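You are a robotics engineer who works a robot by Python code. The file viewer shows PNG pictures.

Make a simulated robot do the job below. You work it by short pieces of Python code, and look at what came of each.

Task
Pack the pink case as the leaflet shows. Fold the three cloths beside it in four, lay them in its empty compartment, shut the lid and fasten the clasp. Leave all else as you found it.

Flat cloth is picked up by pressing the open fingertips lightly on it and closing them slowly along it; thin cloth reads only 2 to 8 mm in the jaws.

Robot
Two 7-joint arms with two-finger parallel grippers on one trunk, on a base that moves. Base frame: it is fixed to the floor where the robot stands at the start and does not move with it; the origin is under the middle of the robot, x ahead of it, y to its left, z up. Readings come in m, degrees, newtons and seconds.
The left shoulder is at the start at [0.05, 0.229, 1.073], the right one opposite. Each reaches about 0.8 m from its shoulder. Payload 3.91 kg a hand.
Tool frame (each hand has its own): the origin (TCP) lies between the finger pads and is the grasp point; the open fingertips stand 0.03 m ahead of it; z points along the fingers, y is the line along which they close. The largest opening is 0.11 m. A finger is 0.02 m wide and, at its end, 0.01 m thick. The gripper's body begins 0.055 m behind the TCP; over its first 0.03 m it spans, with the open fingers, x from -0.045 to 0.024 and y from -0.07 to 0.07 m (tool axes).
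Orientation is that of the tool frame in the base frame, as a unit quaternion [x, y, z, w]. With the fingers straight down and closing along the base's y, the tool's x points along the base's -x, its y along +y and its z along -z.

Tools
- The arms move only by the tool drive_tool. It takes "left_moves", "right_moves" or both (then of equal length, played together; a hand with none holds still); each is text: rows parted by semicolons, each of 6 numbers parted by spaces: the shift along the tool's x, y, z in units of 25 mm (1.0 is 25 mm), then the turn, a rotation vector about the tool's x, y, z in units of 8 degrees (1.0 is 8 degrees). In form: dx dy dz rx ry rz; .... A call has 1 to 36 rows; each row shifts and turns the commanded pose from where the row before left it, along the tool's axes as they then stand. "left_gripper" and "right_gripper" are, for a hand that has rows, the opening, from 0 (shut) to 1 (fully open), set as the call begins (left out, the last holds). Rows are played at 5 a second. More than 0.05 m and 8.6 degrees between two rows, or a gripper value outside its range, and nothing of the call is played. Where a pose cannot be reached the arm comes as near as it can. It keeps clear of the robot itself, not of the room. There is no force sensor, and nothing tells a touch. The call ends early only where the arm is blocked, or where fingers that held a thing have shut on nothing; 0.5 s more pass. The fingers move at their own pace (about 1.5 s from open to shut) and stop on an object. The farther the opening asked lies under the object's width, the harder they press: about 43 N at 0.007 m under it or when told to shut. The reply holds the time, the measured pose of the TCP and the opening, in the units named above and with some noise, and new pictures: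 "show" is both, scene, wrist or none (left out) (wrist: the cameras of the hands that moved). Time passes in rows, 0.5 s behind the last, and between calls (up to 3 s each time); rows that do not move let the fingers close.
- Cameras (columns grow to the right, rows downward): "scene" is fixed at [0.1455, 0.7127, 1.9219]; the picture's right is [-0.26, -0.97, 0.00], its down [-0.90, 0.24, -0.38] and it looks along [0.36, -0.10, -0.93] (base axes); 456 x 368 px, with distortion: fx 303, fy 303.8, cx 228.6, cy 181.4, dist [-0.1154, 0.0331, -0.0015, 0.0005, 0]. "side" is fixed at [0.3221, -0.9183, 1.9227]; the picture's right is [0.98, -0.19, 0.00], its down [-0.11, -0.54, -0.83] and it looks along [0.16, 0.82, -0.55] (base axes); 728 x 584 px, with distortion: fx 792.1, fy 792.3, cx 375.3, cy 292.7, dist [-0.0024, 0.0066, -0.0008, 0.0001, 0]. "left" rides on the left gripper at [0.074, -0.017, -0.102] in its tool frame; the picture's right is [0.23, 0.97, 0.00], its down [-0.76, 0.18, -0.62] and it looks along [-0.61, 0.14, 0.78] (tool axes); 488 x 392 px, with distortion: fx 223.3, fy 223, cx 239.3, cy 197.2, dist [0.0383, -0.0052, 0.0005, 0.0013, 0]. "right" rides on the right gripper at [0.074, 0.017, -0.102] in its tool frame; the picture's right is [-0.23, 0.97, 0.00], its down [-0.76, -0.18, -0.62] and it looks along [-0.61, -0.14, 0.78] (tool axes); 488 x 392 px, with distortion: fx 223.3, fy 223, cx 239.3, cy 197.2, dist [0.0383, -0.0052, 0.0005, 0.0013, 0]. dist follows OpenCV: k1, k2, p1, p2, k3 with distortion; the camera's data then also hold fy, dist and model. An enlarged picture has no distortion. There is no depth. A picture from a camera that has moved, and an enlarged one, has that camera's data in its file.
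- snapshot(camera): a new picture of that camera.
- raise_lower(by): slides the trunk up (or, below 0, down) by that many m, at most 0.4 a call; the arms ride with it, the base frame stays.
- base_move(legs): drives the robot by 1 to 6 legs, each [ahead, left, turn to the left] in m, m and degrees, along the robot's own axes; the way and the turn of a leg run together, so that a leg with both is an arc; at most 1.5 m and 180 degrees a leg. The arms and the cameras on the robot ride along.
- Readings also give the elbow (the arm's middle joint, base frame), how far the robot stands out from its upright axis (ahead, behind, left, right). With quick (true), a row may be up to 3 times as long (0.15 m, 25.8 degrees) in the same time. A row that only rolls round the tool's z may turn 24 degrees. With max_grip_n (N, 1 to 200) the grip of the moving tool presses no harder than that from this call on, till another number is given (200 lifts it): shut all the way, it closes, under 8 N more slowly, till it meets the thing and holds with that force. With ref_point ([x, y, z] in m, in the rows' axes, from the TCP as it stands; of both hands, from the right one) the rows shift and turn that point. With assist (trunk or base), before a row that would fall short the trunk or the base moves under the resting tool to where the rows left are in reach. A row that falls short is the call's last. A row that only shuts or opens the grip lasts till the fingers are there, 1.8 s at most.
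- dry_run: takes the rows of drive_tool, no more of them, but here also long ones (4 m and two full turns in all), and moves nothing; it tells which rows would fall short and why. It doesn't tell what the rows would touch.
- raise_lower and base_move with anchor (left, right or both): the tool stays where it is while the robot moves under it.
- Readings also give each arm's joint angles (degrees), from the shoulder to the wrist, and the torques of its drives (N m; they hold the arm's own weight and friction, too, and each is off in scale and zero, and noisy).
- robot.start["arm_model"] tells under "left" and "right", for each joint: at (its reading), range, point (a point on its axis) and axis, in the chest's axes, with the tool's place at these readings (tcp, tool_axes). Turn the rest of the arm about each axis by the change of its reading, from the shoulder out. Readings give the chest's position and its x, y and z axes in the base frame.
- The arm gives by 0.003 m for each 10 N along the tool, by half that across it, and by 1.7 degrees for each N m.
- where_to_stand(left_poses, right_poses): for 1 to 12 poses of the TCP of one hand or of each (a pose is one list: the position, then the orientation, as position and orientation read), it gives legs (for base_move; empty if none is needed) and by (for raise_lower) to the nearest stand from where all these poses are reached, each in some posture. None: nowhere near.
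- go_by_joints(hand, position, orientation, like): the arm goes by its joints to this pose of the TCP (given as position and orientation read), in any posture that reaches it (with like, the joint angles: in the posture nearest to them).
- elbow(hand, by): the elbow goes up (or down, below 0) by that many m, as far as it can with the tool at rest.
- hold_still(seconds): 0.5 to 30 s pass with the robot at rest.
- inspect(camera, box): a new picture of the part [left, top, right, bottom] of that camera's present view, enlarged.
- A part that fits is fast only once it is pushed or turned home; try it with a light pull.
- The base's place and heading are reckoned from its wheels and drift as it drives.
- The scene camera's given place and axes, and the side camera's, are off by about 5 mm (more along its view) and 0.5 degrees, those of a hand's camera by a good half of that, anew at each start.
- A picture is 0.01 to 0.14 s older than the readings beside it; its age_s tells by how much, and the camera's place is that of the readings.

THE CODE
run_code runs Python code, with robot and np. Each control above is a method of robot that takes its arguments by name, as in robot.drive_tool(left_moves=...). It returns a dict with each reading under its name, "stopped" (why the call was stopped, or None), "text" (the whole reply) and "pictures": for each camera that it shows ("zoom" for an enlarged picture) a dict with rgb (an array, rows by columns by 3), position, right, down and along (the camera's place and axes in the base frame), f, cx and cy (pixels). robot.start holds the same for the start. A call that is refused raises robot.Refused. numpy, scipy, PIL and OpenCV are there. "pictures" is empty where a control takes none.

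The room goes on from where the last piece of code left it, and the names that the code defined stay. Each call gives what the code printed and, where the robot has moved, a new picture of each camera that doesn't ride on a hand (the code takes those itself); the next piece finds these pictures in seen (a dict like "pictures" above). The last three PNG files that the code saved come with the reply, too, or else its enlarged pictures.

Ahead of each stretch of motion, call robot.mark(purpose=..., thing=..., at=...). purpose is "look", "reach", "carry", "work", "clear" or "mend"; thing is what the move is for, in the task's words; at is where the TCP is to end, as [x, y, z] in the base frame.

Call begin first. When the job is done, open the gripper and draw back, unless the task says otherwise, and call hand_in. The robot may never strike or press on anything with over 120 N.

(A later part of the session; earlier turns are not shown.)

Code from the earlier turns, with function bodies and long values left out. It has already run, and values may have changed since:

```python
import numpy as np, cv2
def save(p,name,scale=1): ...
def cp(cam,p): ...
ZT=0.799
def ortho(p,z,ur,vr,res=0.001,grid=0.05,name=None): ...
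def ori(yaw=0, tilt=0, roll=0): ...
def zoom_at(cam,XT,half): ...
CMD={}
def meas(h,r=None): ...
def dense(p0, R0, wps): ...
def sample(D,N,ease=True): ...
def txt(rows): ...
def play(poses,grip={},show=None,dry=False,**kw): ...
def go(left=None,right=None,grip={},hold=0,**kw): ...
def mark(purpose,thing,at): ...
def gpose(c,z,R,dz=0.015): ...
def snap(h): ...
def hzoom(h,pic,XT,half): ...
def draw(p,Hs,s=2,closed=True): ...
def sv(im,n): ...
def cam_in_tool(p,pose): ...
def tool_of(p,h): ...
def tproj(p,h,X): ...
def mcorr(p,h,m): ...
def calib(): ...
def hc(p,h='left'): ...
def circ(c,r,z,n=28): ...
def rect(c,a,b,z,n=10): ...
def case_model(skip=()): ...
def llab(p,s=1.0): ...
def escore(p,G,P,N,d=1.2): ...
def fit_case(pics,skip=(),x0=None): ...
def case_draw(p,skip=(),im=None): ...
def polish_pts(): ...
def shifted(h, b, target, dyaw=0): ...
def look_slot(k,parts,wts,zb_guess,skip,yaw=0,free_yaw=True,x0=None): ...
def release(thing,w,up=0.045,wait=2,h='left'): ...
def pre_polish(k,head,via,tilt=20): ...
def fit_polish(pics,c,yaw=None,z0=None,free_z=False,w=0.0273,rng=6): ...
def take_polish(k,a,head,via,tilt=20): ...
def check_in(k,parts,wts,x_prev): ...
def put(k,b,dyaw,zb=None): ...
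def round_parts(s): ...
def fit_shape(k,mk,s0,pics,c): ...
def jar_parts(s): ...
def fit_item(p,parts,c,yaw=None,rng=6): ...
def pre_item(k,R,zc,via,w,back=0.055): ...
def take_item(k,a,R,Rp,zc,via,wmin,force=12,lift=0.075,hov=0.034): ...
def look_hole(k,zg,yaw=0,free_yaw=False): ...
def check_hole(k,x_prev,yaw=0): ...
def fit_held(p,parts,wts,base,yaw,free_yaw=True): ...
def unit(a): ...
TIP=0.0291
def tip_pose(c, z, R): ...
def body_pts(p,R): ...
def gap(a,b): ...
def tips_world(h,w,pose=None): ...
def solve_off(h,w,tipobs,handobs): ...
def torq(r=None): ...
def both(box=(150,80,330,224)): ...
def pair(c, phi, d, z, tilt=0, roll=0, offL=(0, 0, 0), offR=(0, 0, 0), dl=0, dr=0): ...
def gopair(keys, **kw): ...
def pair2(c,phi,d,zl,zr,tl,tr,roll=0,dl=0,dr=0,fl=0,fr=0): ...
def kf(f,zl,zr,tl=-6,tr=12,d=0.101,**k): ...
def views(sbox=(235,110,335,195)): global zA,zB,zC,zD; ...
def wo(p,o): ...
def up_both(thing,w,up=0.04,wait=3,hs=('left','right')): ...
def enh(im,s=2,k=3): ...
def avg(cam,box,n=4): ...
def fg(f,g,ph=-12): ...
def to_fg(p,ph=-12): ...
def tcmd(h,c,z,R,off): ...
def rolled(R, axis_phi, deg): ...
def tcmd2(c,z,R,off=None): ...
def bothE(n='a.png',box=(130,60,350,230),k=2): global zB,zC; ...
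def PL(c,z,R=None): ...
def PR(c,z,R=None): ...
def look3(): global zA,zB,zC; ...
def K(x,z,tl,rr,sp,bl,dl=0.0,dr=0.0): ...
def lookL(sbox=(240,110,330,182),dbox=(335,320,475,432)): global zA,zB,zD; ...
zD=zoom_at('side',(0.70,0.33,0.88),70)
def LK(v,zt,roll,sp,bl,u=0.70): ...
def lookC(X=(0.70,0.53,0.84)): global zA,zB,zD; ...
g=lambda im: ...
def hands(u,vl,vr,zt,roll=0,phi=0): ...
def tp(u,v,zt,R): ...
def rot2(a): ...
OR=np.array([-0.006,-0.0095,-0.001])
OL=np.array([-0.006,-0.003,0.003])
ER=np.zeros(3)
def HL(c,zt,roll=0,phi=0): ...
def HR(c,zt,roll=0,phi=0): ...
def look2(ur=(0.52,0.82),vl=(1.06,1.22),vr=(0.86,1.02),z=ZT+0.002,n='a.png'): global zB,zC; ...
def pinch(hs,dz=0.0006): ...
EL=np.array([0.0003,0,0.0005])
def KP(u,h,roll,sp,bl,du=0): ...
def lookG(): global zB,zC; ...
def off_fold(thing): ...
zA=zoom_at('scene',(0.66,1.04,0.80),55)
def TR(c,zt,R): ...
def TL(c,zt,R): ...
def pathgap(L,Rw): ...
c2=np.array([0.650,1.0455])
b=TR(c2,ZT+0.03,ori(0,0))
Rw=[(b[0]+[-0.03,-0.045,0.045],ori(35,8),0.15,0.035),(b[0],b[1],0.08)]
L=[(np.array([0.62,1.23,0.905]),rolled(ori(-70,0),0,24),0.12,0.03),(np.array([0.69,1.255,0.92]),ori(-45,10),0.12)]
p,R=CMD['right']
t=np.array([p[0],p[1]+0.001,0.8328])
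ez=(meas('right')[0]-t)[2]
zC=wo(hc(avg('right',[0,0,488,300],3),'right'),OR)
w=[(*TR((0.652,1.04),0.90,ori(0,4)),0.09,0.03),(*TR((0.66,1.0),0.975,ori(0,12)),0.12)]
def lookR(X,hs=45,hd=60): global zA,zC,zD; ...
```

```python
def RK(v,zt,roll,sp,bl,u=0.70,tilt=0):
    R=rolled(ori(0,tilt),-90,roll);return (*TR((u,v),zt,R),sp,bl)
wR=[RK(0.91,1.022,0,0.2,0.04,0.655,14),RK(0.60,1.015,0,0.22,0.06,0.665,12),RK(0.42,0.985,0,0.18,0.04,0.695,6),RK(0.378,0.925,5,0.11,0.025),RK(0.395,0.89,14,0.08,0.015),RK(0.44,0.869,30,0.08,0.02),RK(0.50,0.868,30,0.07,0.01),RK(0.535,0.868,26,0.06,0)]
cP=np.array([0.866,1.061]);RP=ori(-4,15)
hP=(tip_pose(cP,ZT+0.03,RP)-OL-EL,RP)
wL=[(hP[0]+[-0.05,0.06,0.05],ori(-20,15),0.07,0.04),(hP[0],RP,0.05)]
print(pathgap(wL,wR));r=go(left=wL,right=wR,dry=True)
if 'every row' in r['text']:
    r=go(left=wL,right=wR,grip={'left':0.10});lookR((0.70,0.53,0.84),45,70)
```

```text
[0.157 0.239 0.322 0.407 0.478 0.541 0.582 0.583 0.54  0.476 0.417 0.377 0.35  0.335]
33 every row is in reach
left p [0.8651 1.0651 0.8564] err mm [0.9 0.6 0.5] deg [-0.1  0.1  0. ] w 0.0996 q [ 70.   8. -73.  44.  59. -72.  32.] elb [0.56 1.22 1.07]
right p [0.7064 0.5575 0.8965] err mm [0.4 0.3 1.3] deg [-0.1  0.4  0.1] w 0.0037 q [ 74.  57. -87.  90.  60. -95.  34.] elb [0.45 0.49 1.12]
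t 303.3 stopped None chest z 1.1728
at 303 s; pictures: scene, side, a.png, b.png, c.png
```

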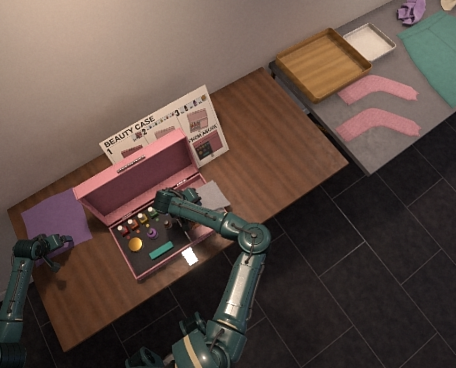

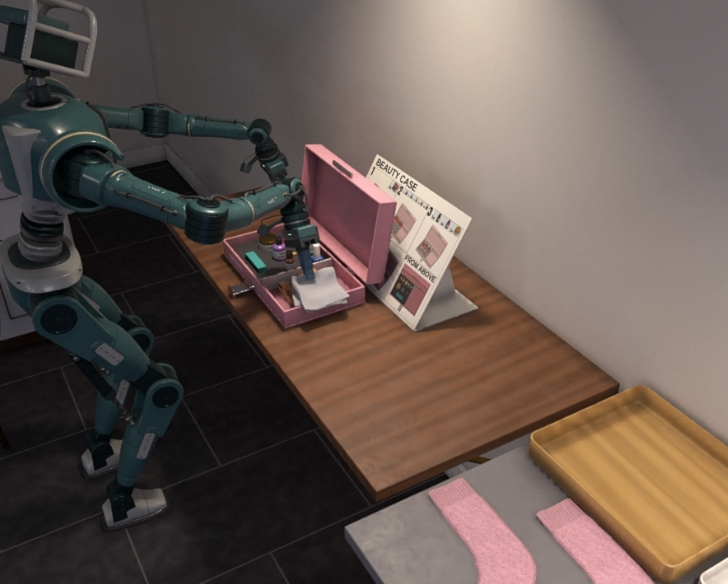

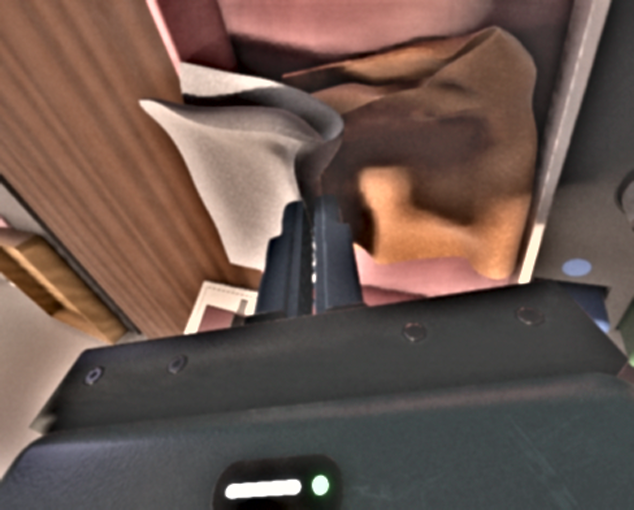

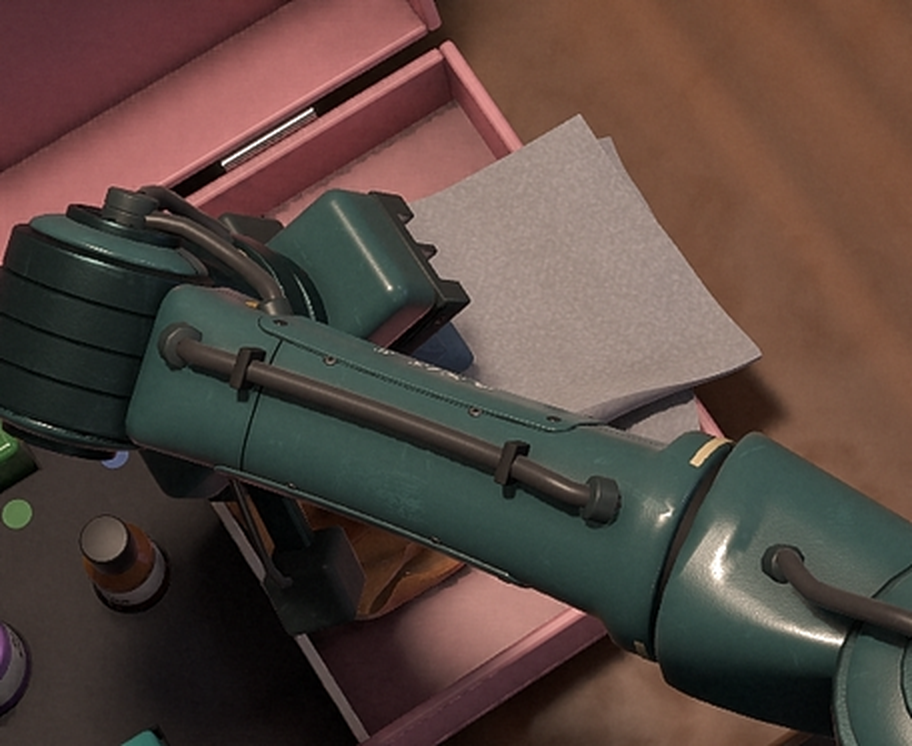

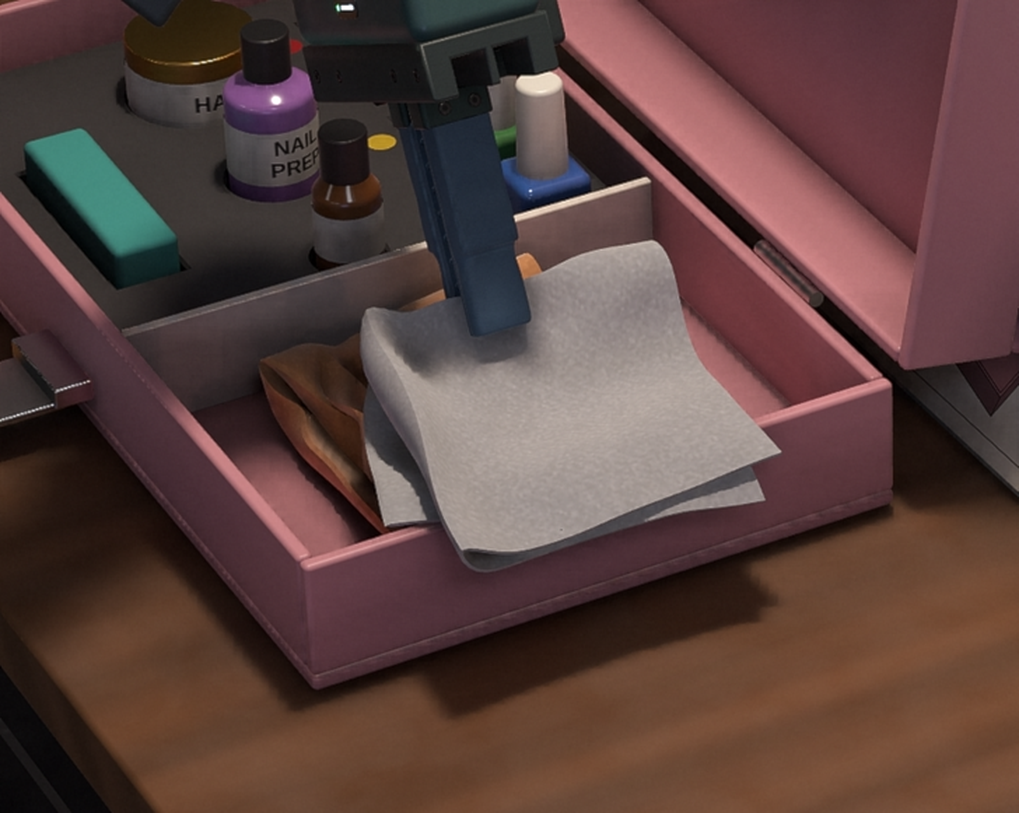

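```python
wR=[RK(0.597,0.866,18,0.06,0.01,0.702),RK(0.594,0.843,15,0.05,0,0.702)]
r=go(right=wR,dry=True);r=go(right=wR);lookR((0.70,0.55,0.84),45,70)
```

```text
8 every row is in reach
right p [0.7074 0.6113 0.8725] err mm [-0.6  0.3  0.4] deg [-0.  -0.   0.1] w 0.0037 q [ 70.  54. -82.  90.  66. -90.  37.] elb [0.46 0.5  1.11]
t 305.3 stopped None chest z 1.1728
at 305 s; pictures: scene, side, a.png, b.png, c.png
```

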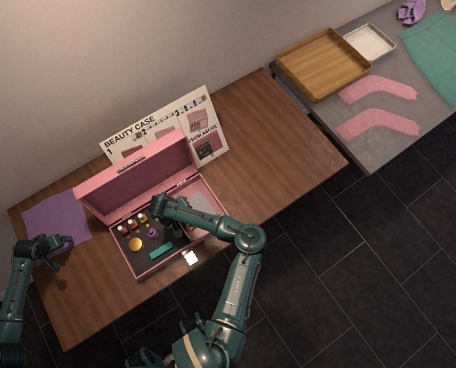

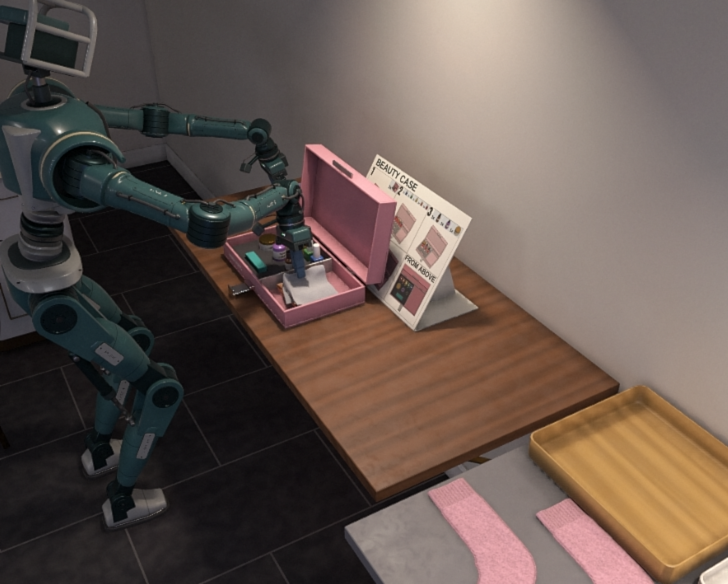

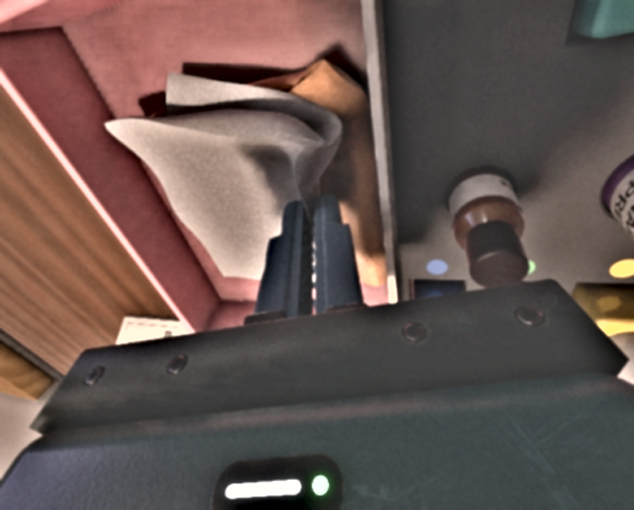

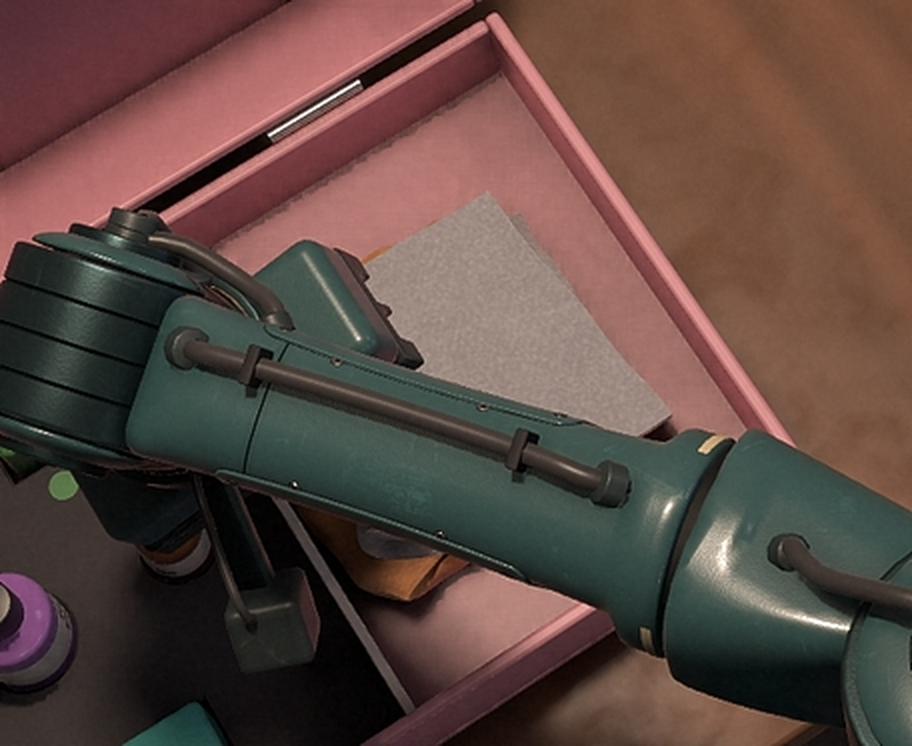

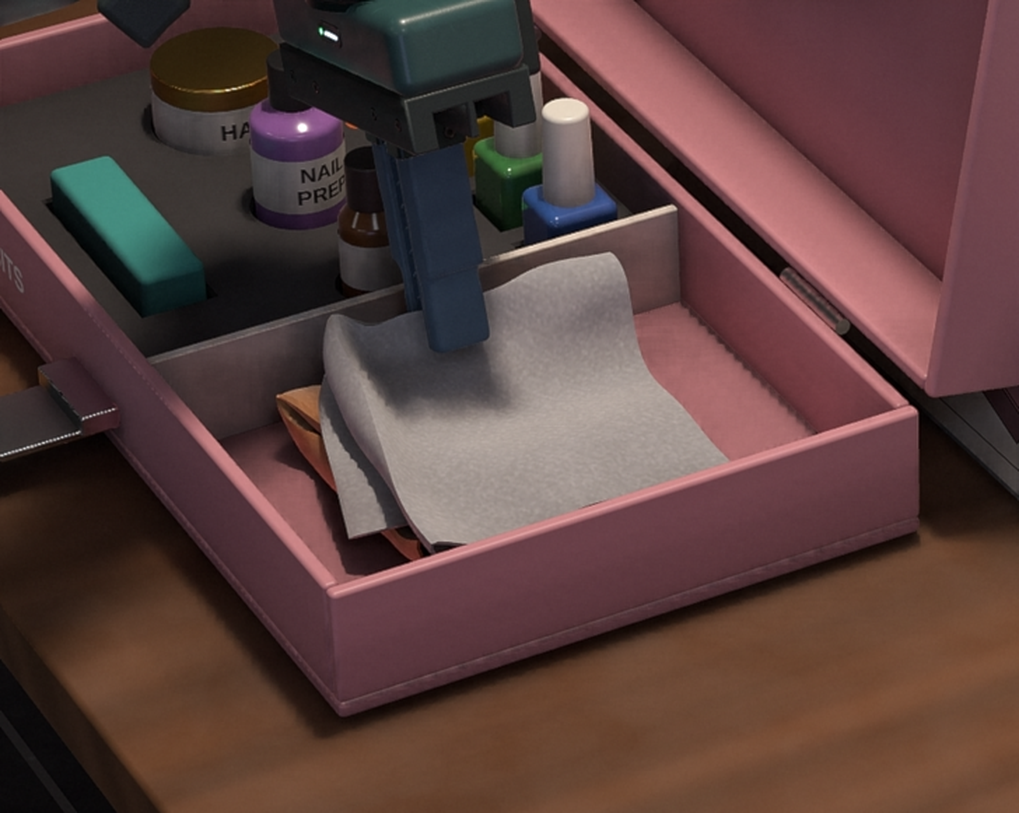

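```python
p,R=CMD['right']
wR=[(p+[0,0.006,0.05],R,0.1,0.02),(p+[-0.02,0.02,0.115],ori(10,5),0.16,0.03),(np.array([0.63,0.76,0.99]),ori(40,8),0.2)]
D=dense(p,R,wR);N=int(np.ceil(D[3][-1]/0.2))+1;PRr=[CMD['right']]*1+sample(D,N)
tP=tip_pose(cP,ZT+0.0005,RP)-OL-EL
DL=dense(*CMD['left'],[(tP+[0,0,0.008],RP,0.06),(tP,RP,0.02)]);PLl=[CMD['left']]*(N+1-5)+sample(DL,5)
play({'left':PLl,'right':PRr},dry=True)
mark('clear','grey cloth',wR[-1][0])
r=play({'left':PLl,'right':PRr},{'right':0.018})
zD=zoom_at('side',(0.70,0.55,0.83),60);save(zD,'a.png',1.4)
zC=wo(hc(avg('right',[0,0,300,240],3),'right'),OR);sv(enh(zC['rgb'],1.3,2),'b.png')
zB=wo(hc(avg('left',[0,0,488,300],2)),OL);save(zB,'c.png',1.6)
```

```text
12 every row is in reach
left p [0.8648 1.065  0.8279] err mm [0.6 0.5 1.5] deg [0.  0.  0.1] w 0.0996 q [ 68.   6. -74.  40.  58. -69.  30.] elb [0.56 1.21 1.06]
right p [0.6291 0.7604 0.9907] err mm [-0.9  0.4  0.7] deg [-0.2  0.   0.3] w 0.0177 q [ 78.  58. -74. 120.  84. -91.  21.] elb [0.45 0.49 1.14]
t 308.5 stopped None chest z 1.1724
at 308 s; pictures: scene, side, a.png, b.png, c.png
```

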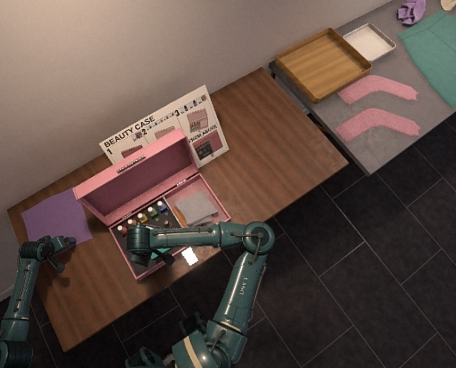

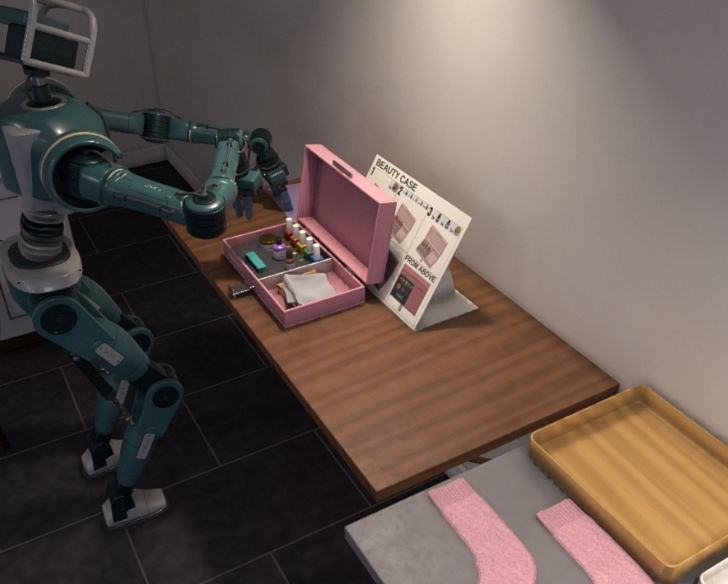

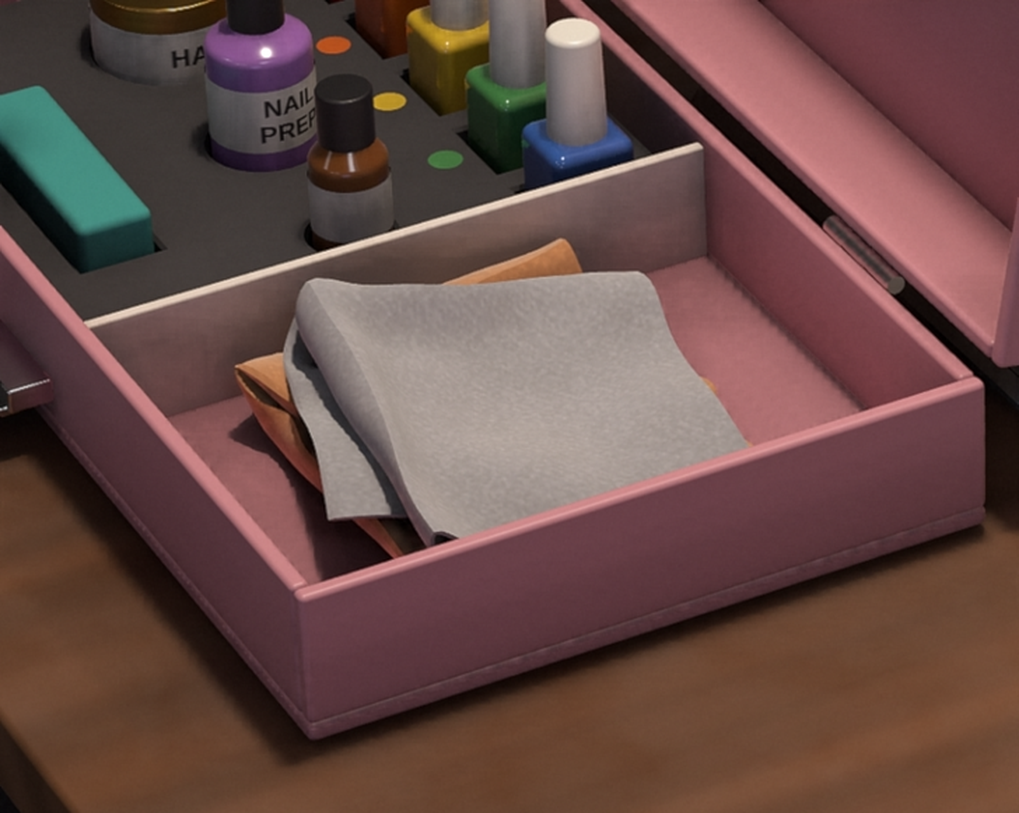

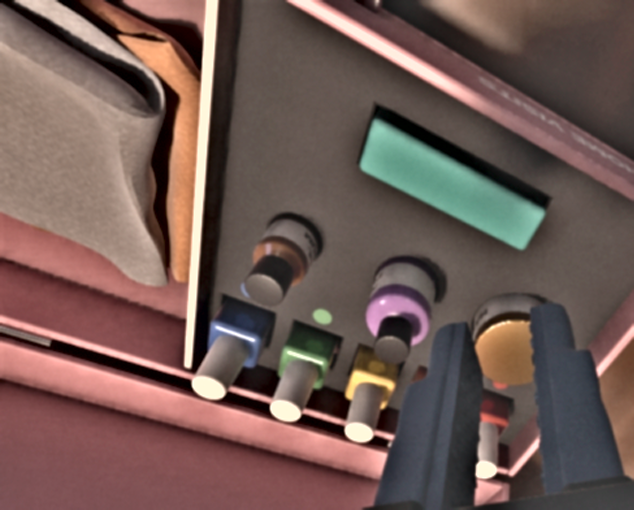

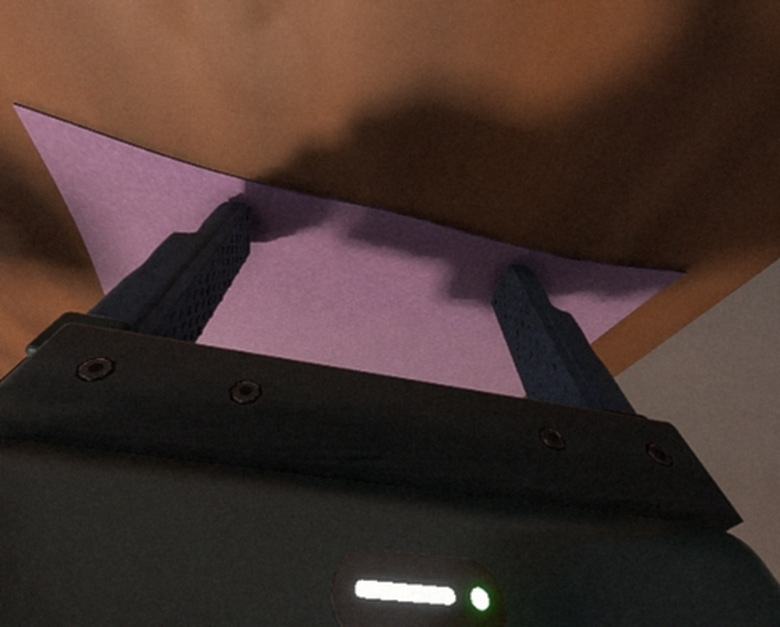

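```python
zA=cp('scene',avg('scene',(165,183,227,233),5));save(zA,'a.png',2.2)
sv(ortho(zA,0.825,(0.59,0.82),(0.45,0.65),0.00025,0.02),'b.png')
```

```text
at 308 s; pictures: a.png, b.png
```

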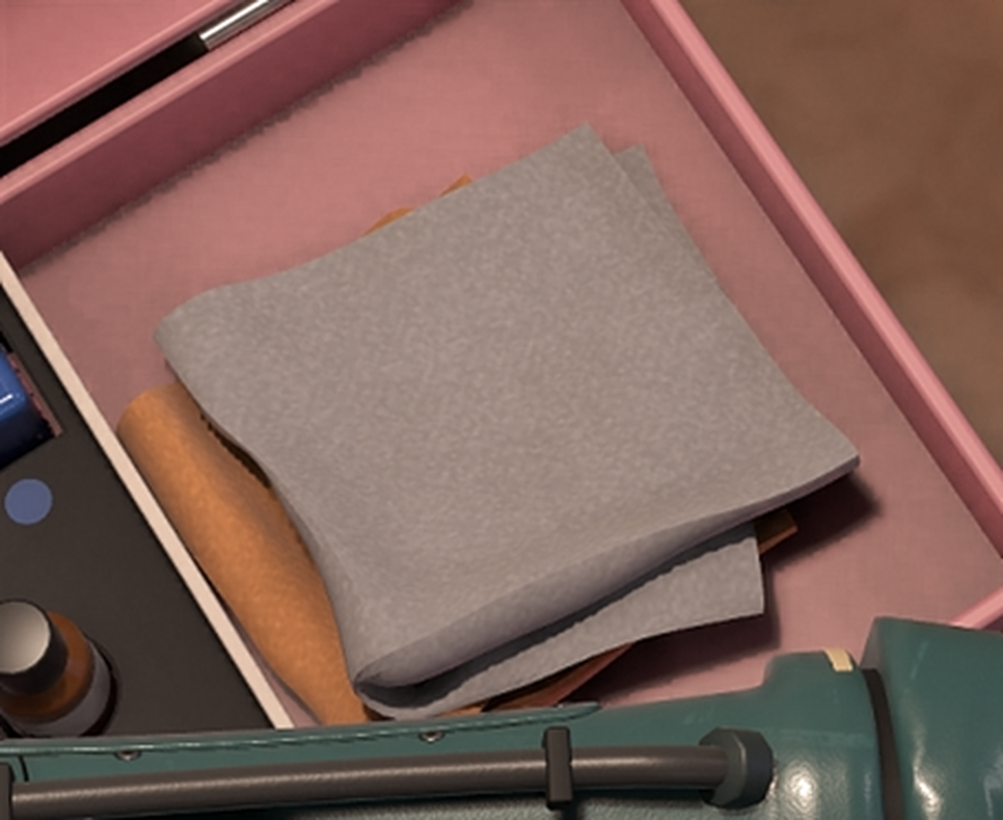

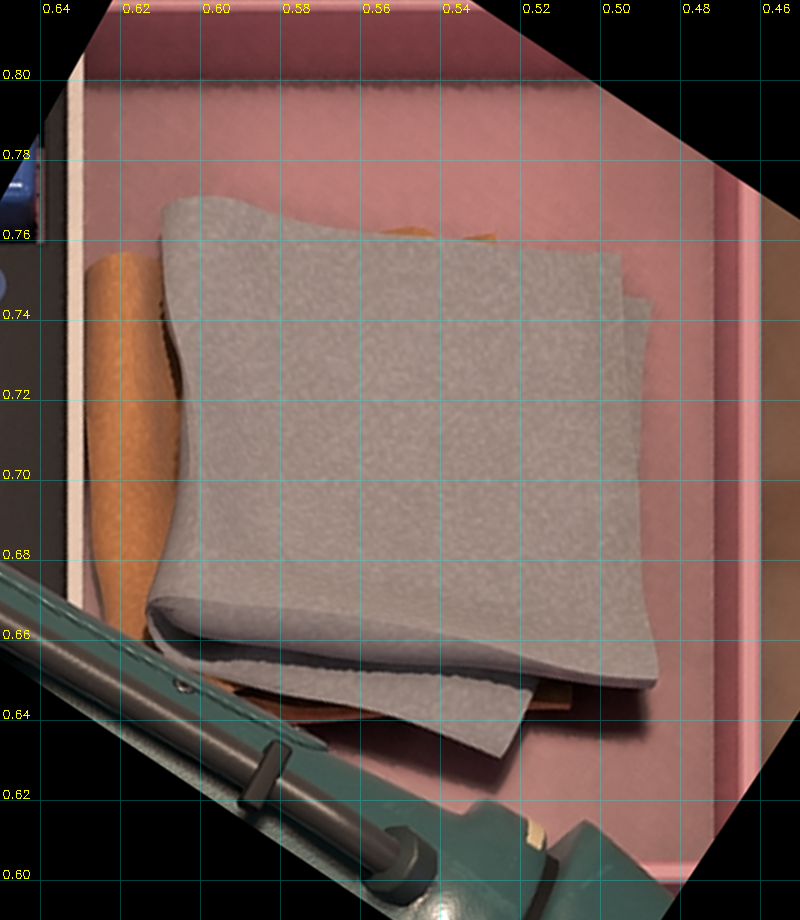

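```python
R2=ori(0,15);t2=tip_pose((0.642,1.047),ZT-0.0005,R2)-OL-EL
p,R=CMD['left']
w=[(p+[-0.002,0,-0.001],R,0.02),(t2,R2,0.11)]
r=go(left=w,dry=True);mark('carry','purple cloth',t2);r=go(left=w)
zA=zoom_at('scene',(0.74,1.04,0.80),60);sv(ortho(zA,ZT+0.002,(0.56,0.92),(0.86,1.22),0.0005,0.02),'a.png')
zB=wo(hc(avg('left',[0,0,488,300],2)),OL);save(zB,'b.png',1.6)
```

```text
12 every row is in reach
left p [0.642  1.0495 0.8293] err mm [ 1.8 -0.5  3.9] deg [-0.1 -0.5  0. ] w 0.0996 q [ 55.  30. -80. 108.  44. -87.  75.] elb [0.5  1.34 1.02]
t 311.2 stopped None chest z 1.1719
at 311 s; pictures: scene, side, a.png, b.png
```

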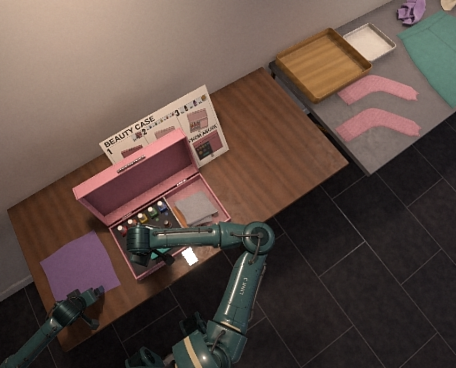

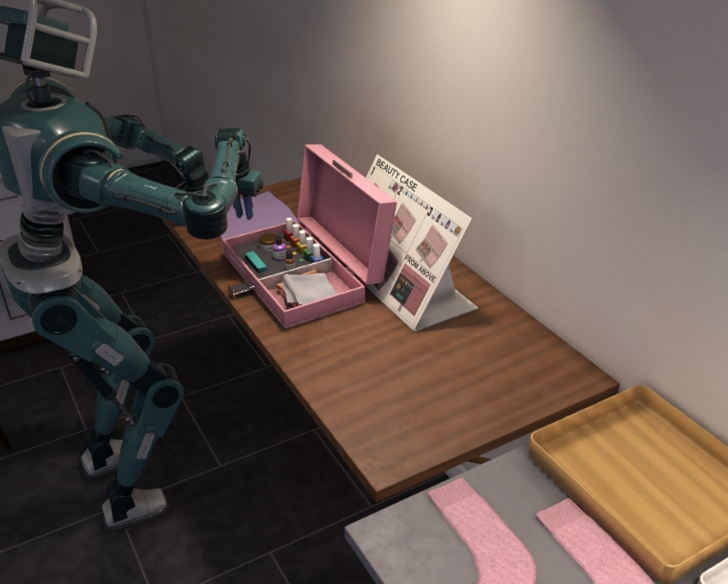

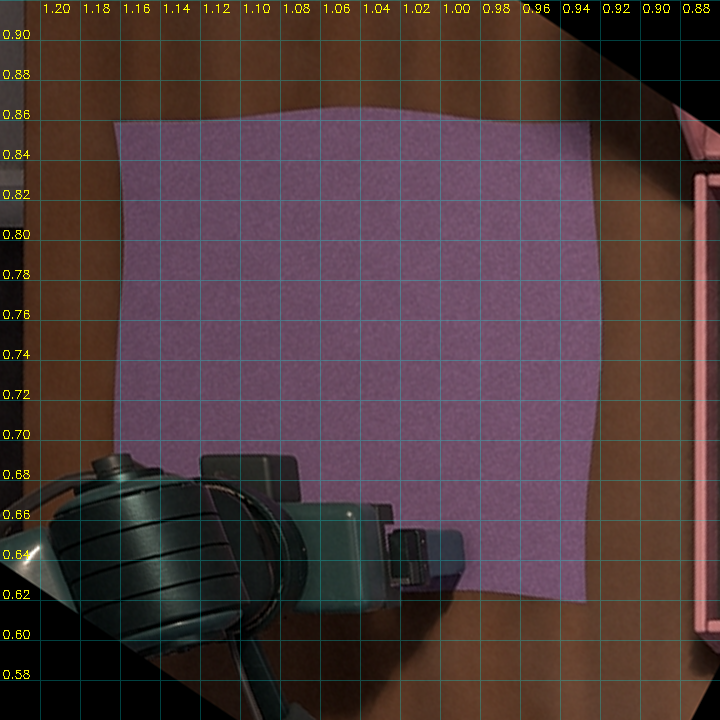

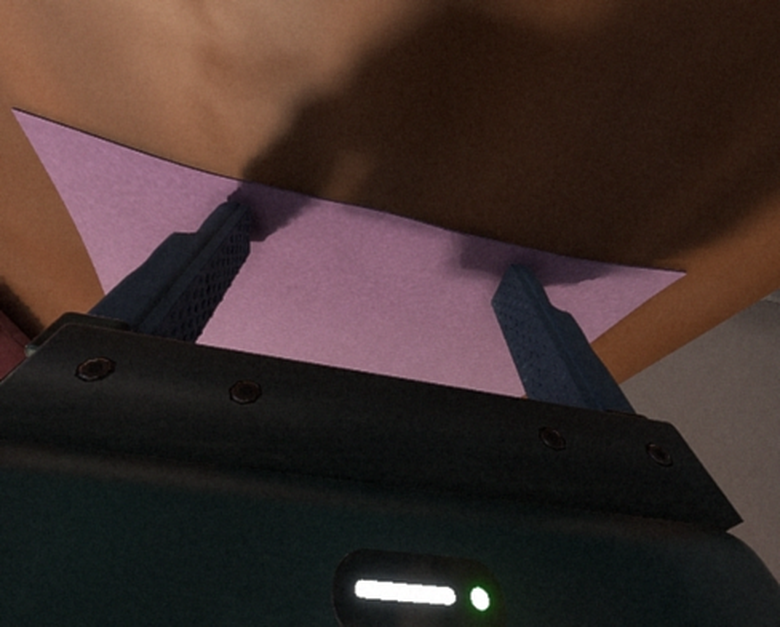

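```python
gL=np.array([0.7395,1.143]);gR=np.array([0.7395,0.938])
a=HL(gL,ZT+0.032);b=HR(gR,ZT+0.028)
p,R=CMD['left']
L=[(p+[0.004,0.004,0.035],R,0.1,0.02),(a[0]+[-0.02,-0.01,0.02],ori(-75,2),0.15,0.02),(a[0],a[1],0.1)]
Rw=[(b[0]+[-0.018,-0.014,0.085],ori(82,0),0.1,0.045),(b[0],b[1],0.07)]
print(pathgap(L,Rw));r=go(left=L,right=Rw,dry=True)
mark('reach','purple cloth',HL(gL,ZT+0.003)[0])
r=go(left=L,right=Rw,grip={'right':0.044})
look2(ur=(0.59,0.89))
```

```text
[0.16  0.14  0.121 0.104 0.09  0.078 0.067 0.06  0.061 0.067 0.076 0.088 0.102 0.109]
18 every row is in reach
left p [0.7456 1.1466 0.8573] err mm [0.4 0.6 0.7] deg [0.1 0.1 0.1] w 0.0996 q [ 71.  32. -83.  78.  75. -84. -44.] elb [0.53 1.35 1.09]
right p [0.7458 0.9479 0.857 ] err mm [ 0.3  0.4 -0.1] deg [-0.1 -0.2  0.1] w 0.0437 q [ 74.  10. -87.  66.  75. -84. -33.] elb [0.57 0.71 1.09]
t 315.3 stopped None chest z 1.1724
at 315 s; pictures: scene, side, a.png
```

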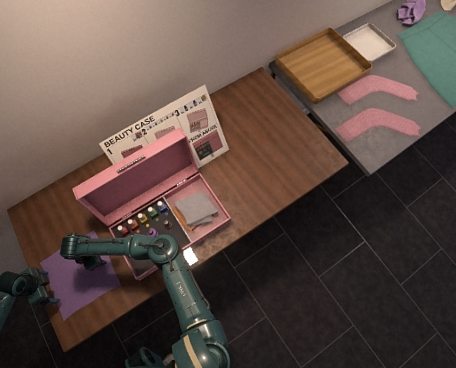

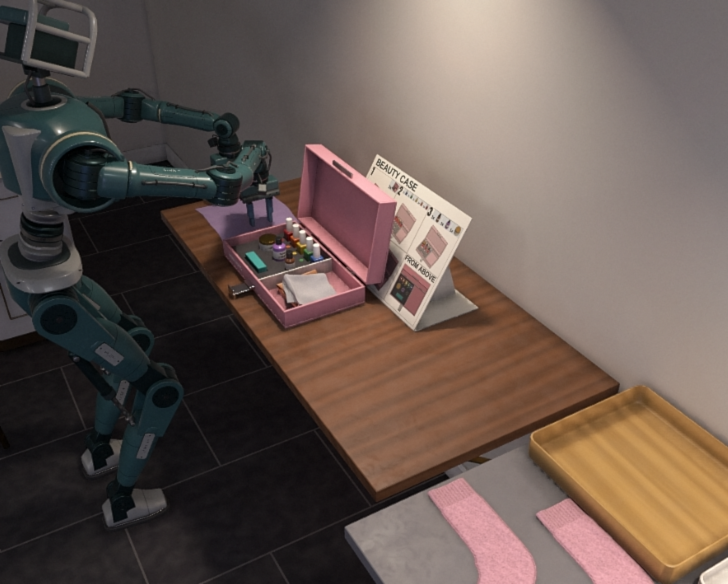

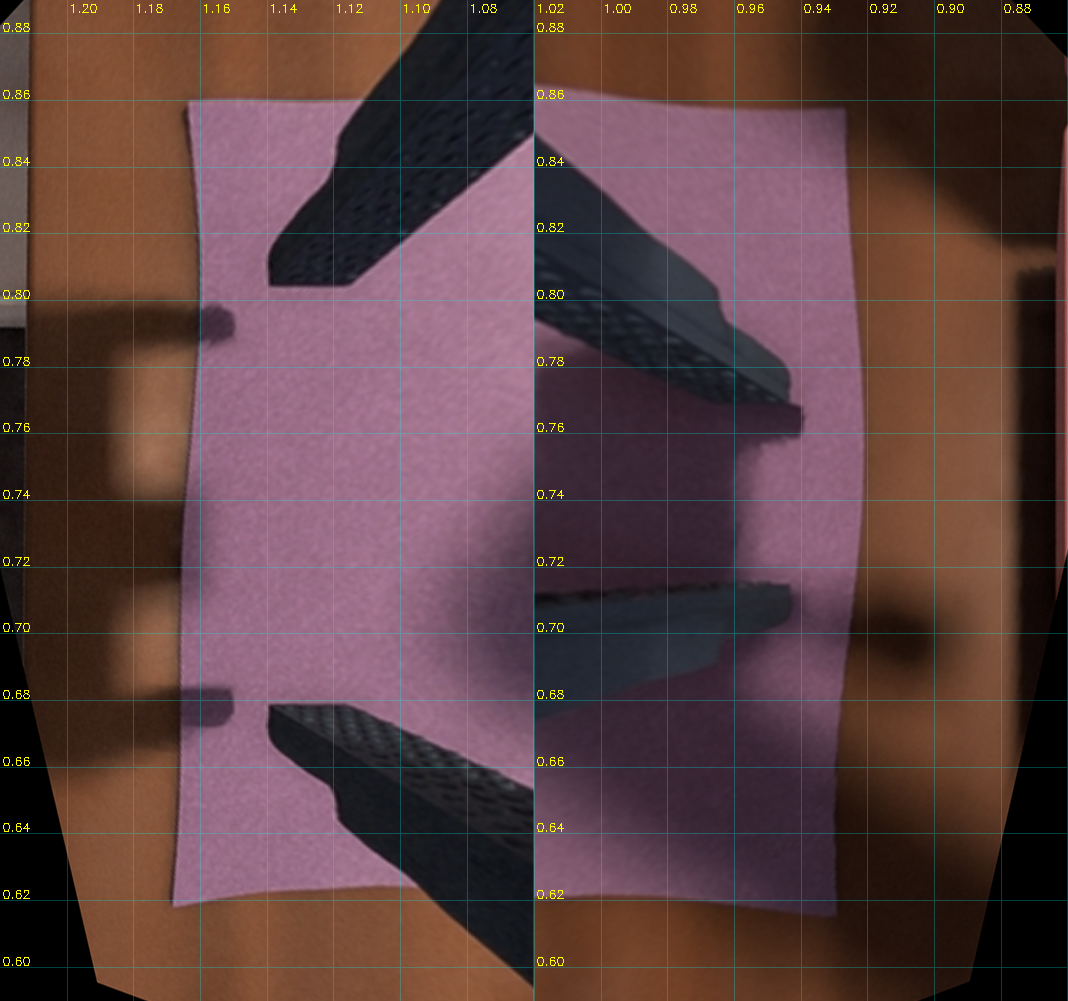

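```python
gL=np.array([0.740,1.144]);gR=np.array([0.7372,0.9385])
a=HL(gL,ZT);b=HR(gR,ZT);a[0][2]=0.8251;b[0][2]=0.8319
r=gopair([((a[0]+[0,0,0.008],a[1]),(b[0]+[0,0,0.008],b[1]),0.03,0),(a,b,0.025,0)],grip={'left':0.044})
eL=(meas('left')[0]-a[0])[2];eR=(meas('right')[0]-b[0])[2];print(eL,eR)
if eL>0.0012 and eR>0.0004:
    mark('work','purple cloth',CMD['left'][0]);r=pinch(('left','right'));look2(ur=(0.59,0.89))
```

```text
left p [0.746  1.1473 0.8265] err mm [0.3 0.3 1.4] deg [ 0.1 -0.1  0.1] w 0.0467 q [ 68.  31. -84.  76.  73. -80. -45.] elb [0.52 1.34 1.07]
right p [0.7434 0.9481 0.8329] err mm [0.2 0.1 1. ] deg [ 0.  0. -0.] w 0.0437 q [ 71.   9. -88.  64.  74. -81. -34.] elb [0.56 0.71 1.07]
t 317.2 stopped None chest z 1.1724
0.0013999999999999568 0.0009999999999998899
left p [0.7459 1.1472 0.8263] err mm [0.2 0.2 1.8] deg [ 0.1 -0.3  0.1] w 0.0028 q [ 68.  31. -84.  76.  73. -80. -45.] elb [0.52 1.34 1.07]
right p [0.7428 0.9481 0.8326] err mm [-0.4  0.1  1.3] deg [ 0.1 -0.1 -0. ] w 0.0028 q [ 71.   9. -88.  64.  74. -81. -34.] elb [0.56 0.71 1.07]
t 320.4 stopped None chest z 1.1724
left p [0.7457 1.1472 0.8264] err mm [0.  0.2 1.9] deg [ 0.2 -0.4  0.1] w 0.0023 q [ 68.  31. -84.  76.  72. -80. -45.] elb [0.52 1.34 1.07]
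right p [0.7429 0.948  0.8326] err mm [-0.3 -0.   1.3] deg [ 0.1 -0.1  0.1] w 0.0025 q [ 71.   9. -88.  64.  74. -81. -34.] elb [0.56 0.71 1.07]
t 321.1 stopped None chest z 1.1723
at 321 s; pictures: scene, side, a.png
```

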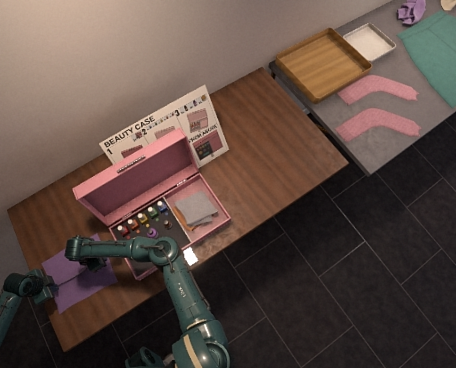

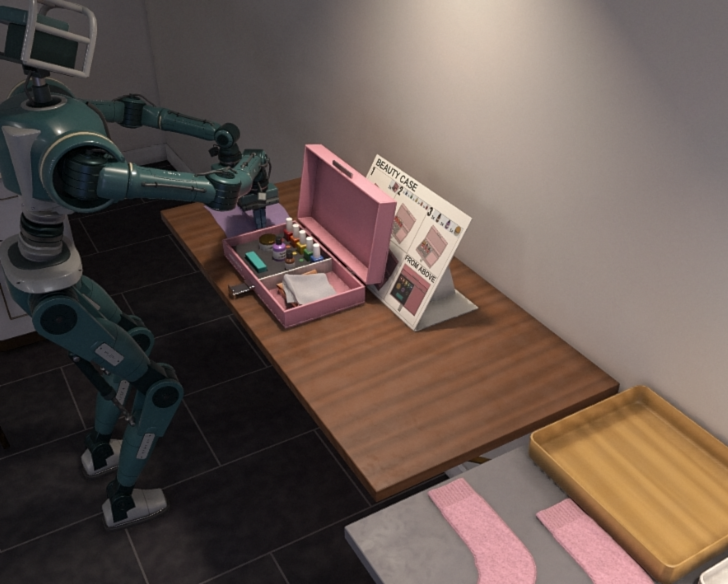

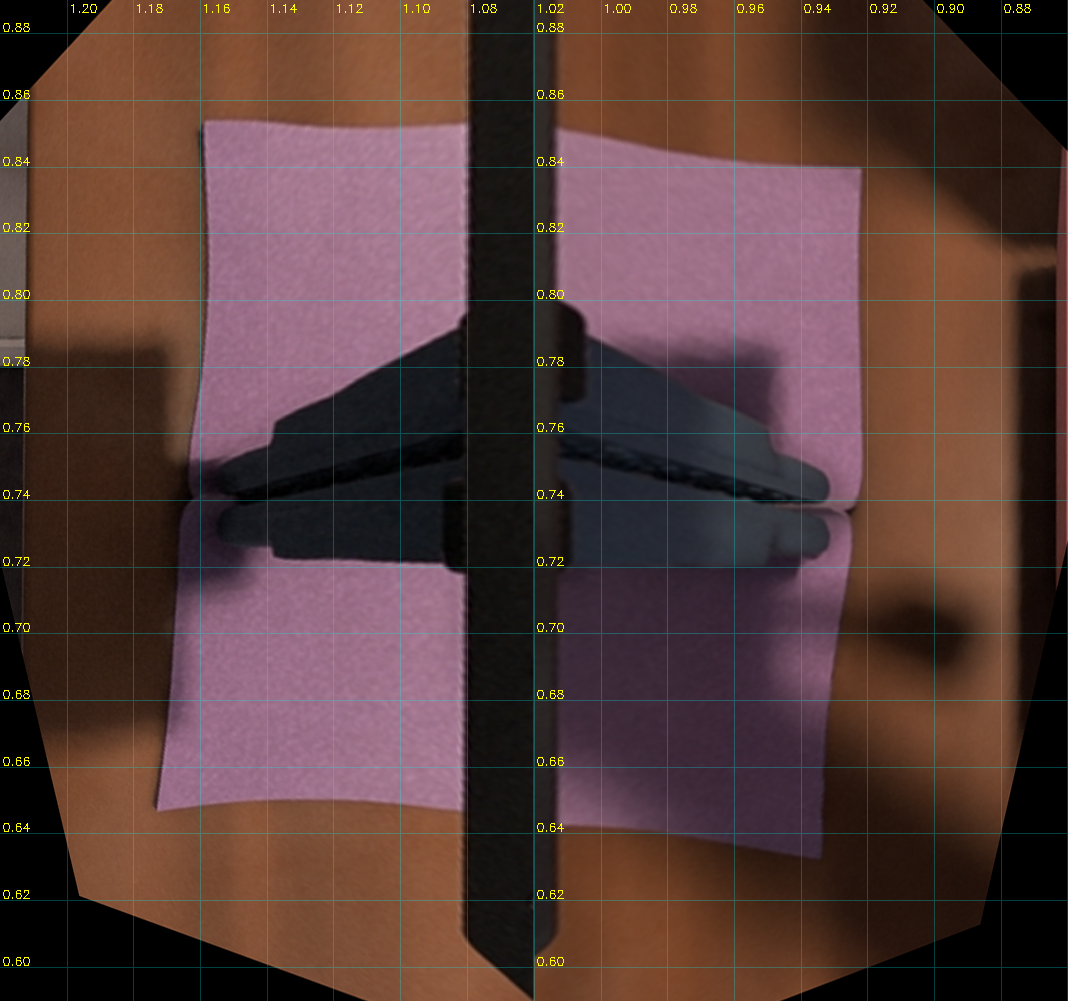

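```python
p,R=CMD['left']
mark('mend','purple cloth',p+[0.0095,0,0])
P=[(p+[0,0,0.0008],R)]*3+[(p+[0,0,0.004],R),(p+[0.005,0,0.007],R),(p+[0.0095,0,0.007],R)]
r=play({'left':P},{'left':0.044},max_grip_n=200)
look2(ur=(0.59,0.89))
```

```text
left p [0.7547 1.1471 0.8323] err mm [-0.5  0.1  0.8] deg [ 0.2 -0.4 -0. ] w 0.0435 q [ 70.  30. -84.  74.  74. -80. -46.] elb [0.53 1.34 1.08]
t 323.0 stopped None chest z 1.1731
at 323 s; pictures: scene, side, a.png
```

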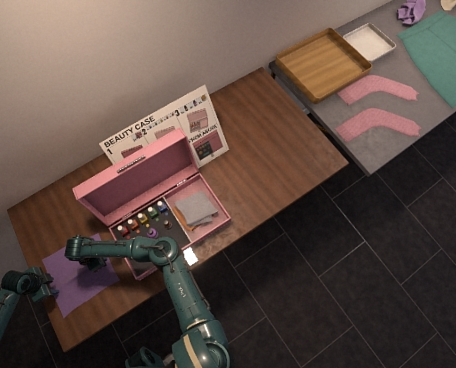

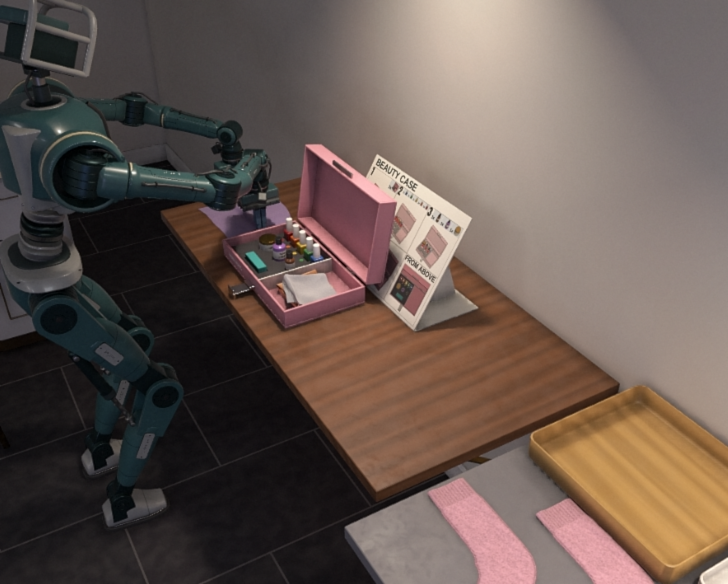

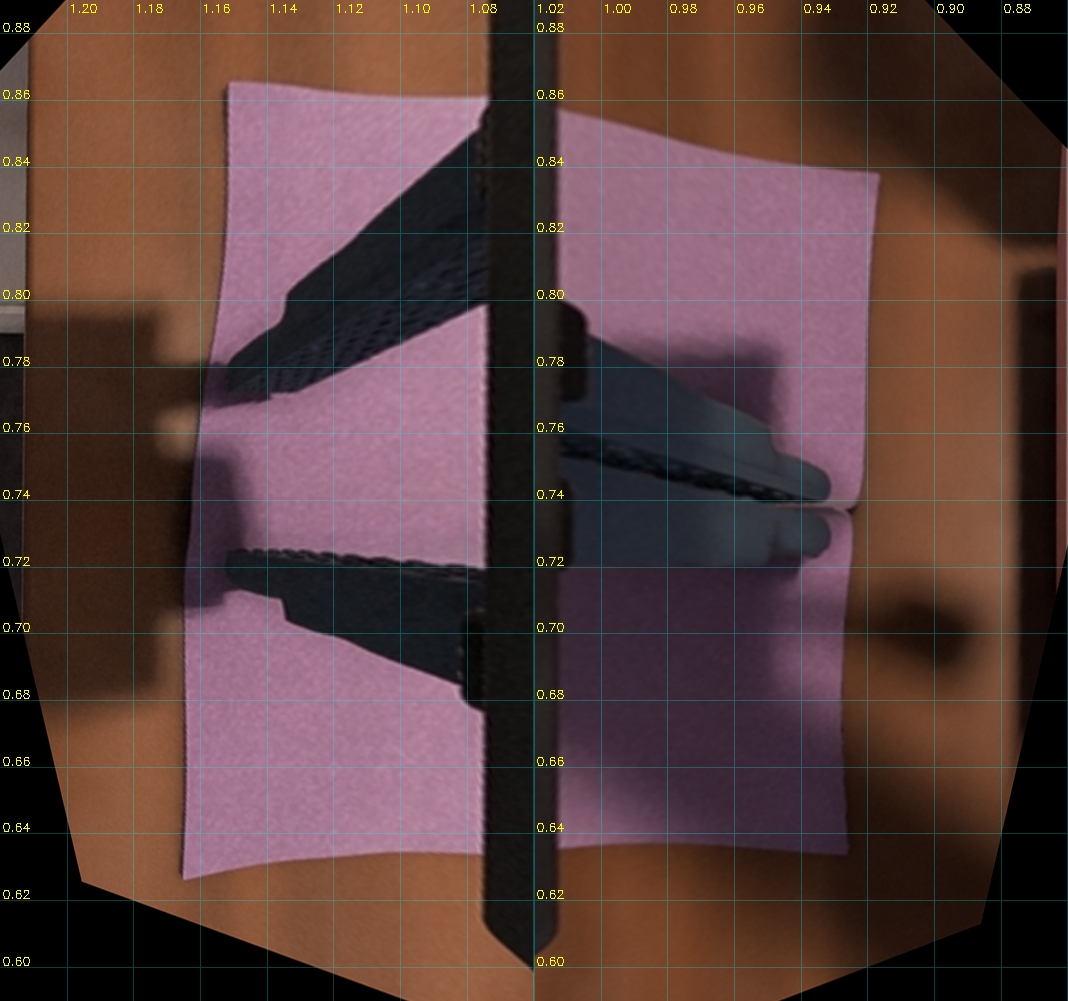

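```python
p,R=CMD['left'];t=np.array([0.7465-OL[0],p[1]-0.002,0.8243])
r=go(left=[(t+[0,0,0.005],R,0.03),(t,R,0.02)])
r=pinch(('left',),dz=0.0005);look2(ur=(0.59,0.89))
```

```text
left p [0.7529 1.1454 0.8264] err mm [0.4 0.4 2.1] deg [ 0.2 -0.5 -0. ] w 0.0437 q [ 69.  30. -85.  74.  73. -80. -46.] elb [0.53 1.34 1.07]
t 323.8 stopped None chest z 1.1731
left p [0.7535 1.1445 0.8263] err mm [ 1.  -0.5  2.5] deg [ 0.1 -0.5  0.1] w 0.0025 q [ 69.  29. -84.  73.  73. -80. -46.] elb [0.53 1.34 1.07]
t 327.0 stopped None chest z 1.1731
left p [0.7534 1.1447 0.8263] err mm [ 0.9 -0.3  2.5] deg [-0.  -0.2  0.1] w 0.0023 q [ 69.  29. -84.  73.  74. -80. -46.] elb [0.53 1.33 1.07]
t 327.8 stopped None chest z 1.1731
at 328 s; pictures: scene, side, a.png
```

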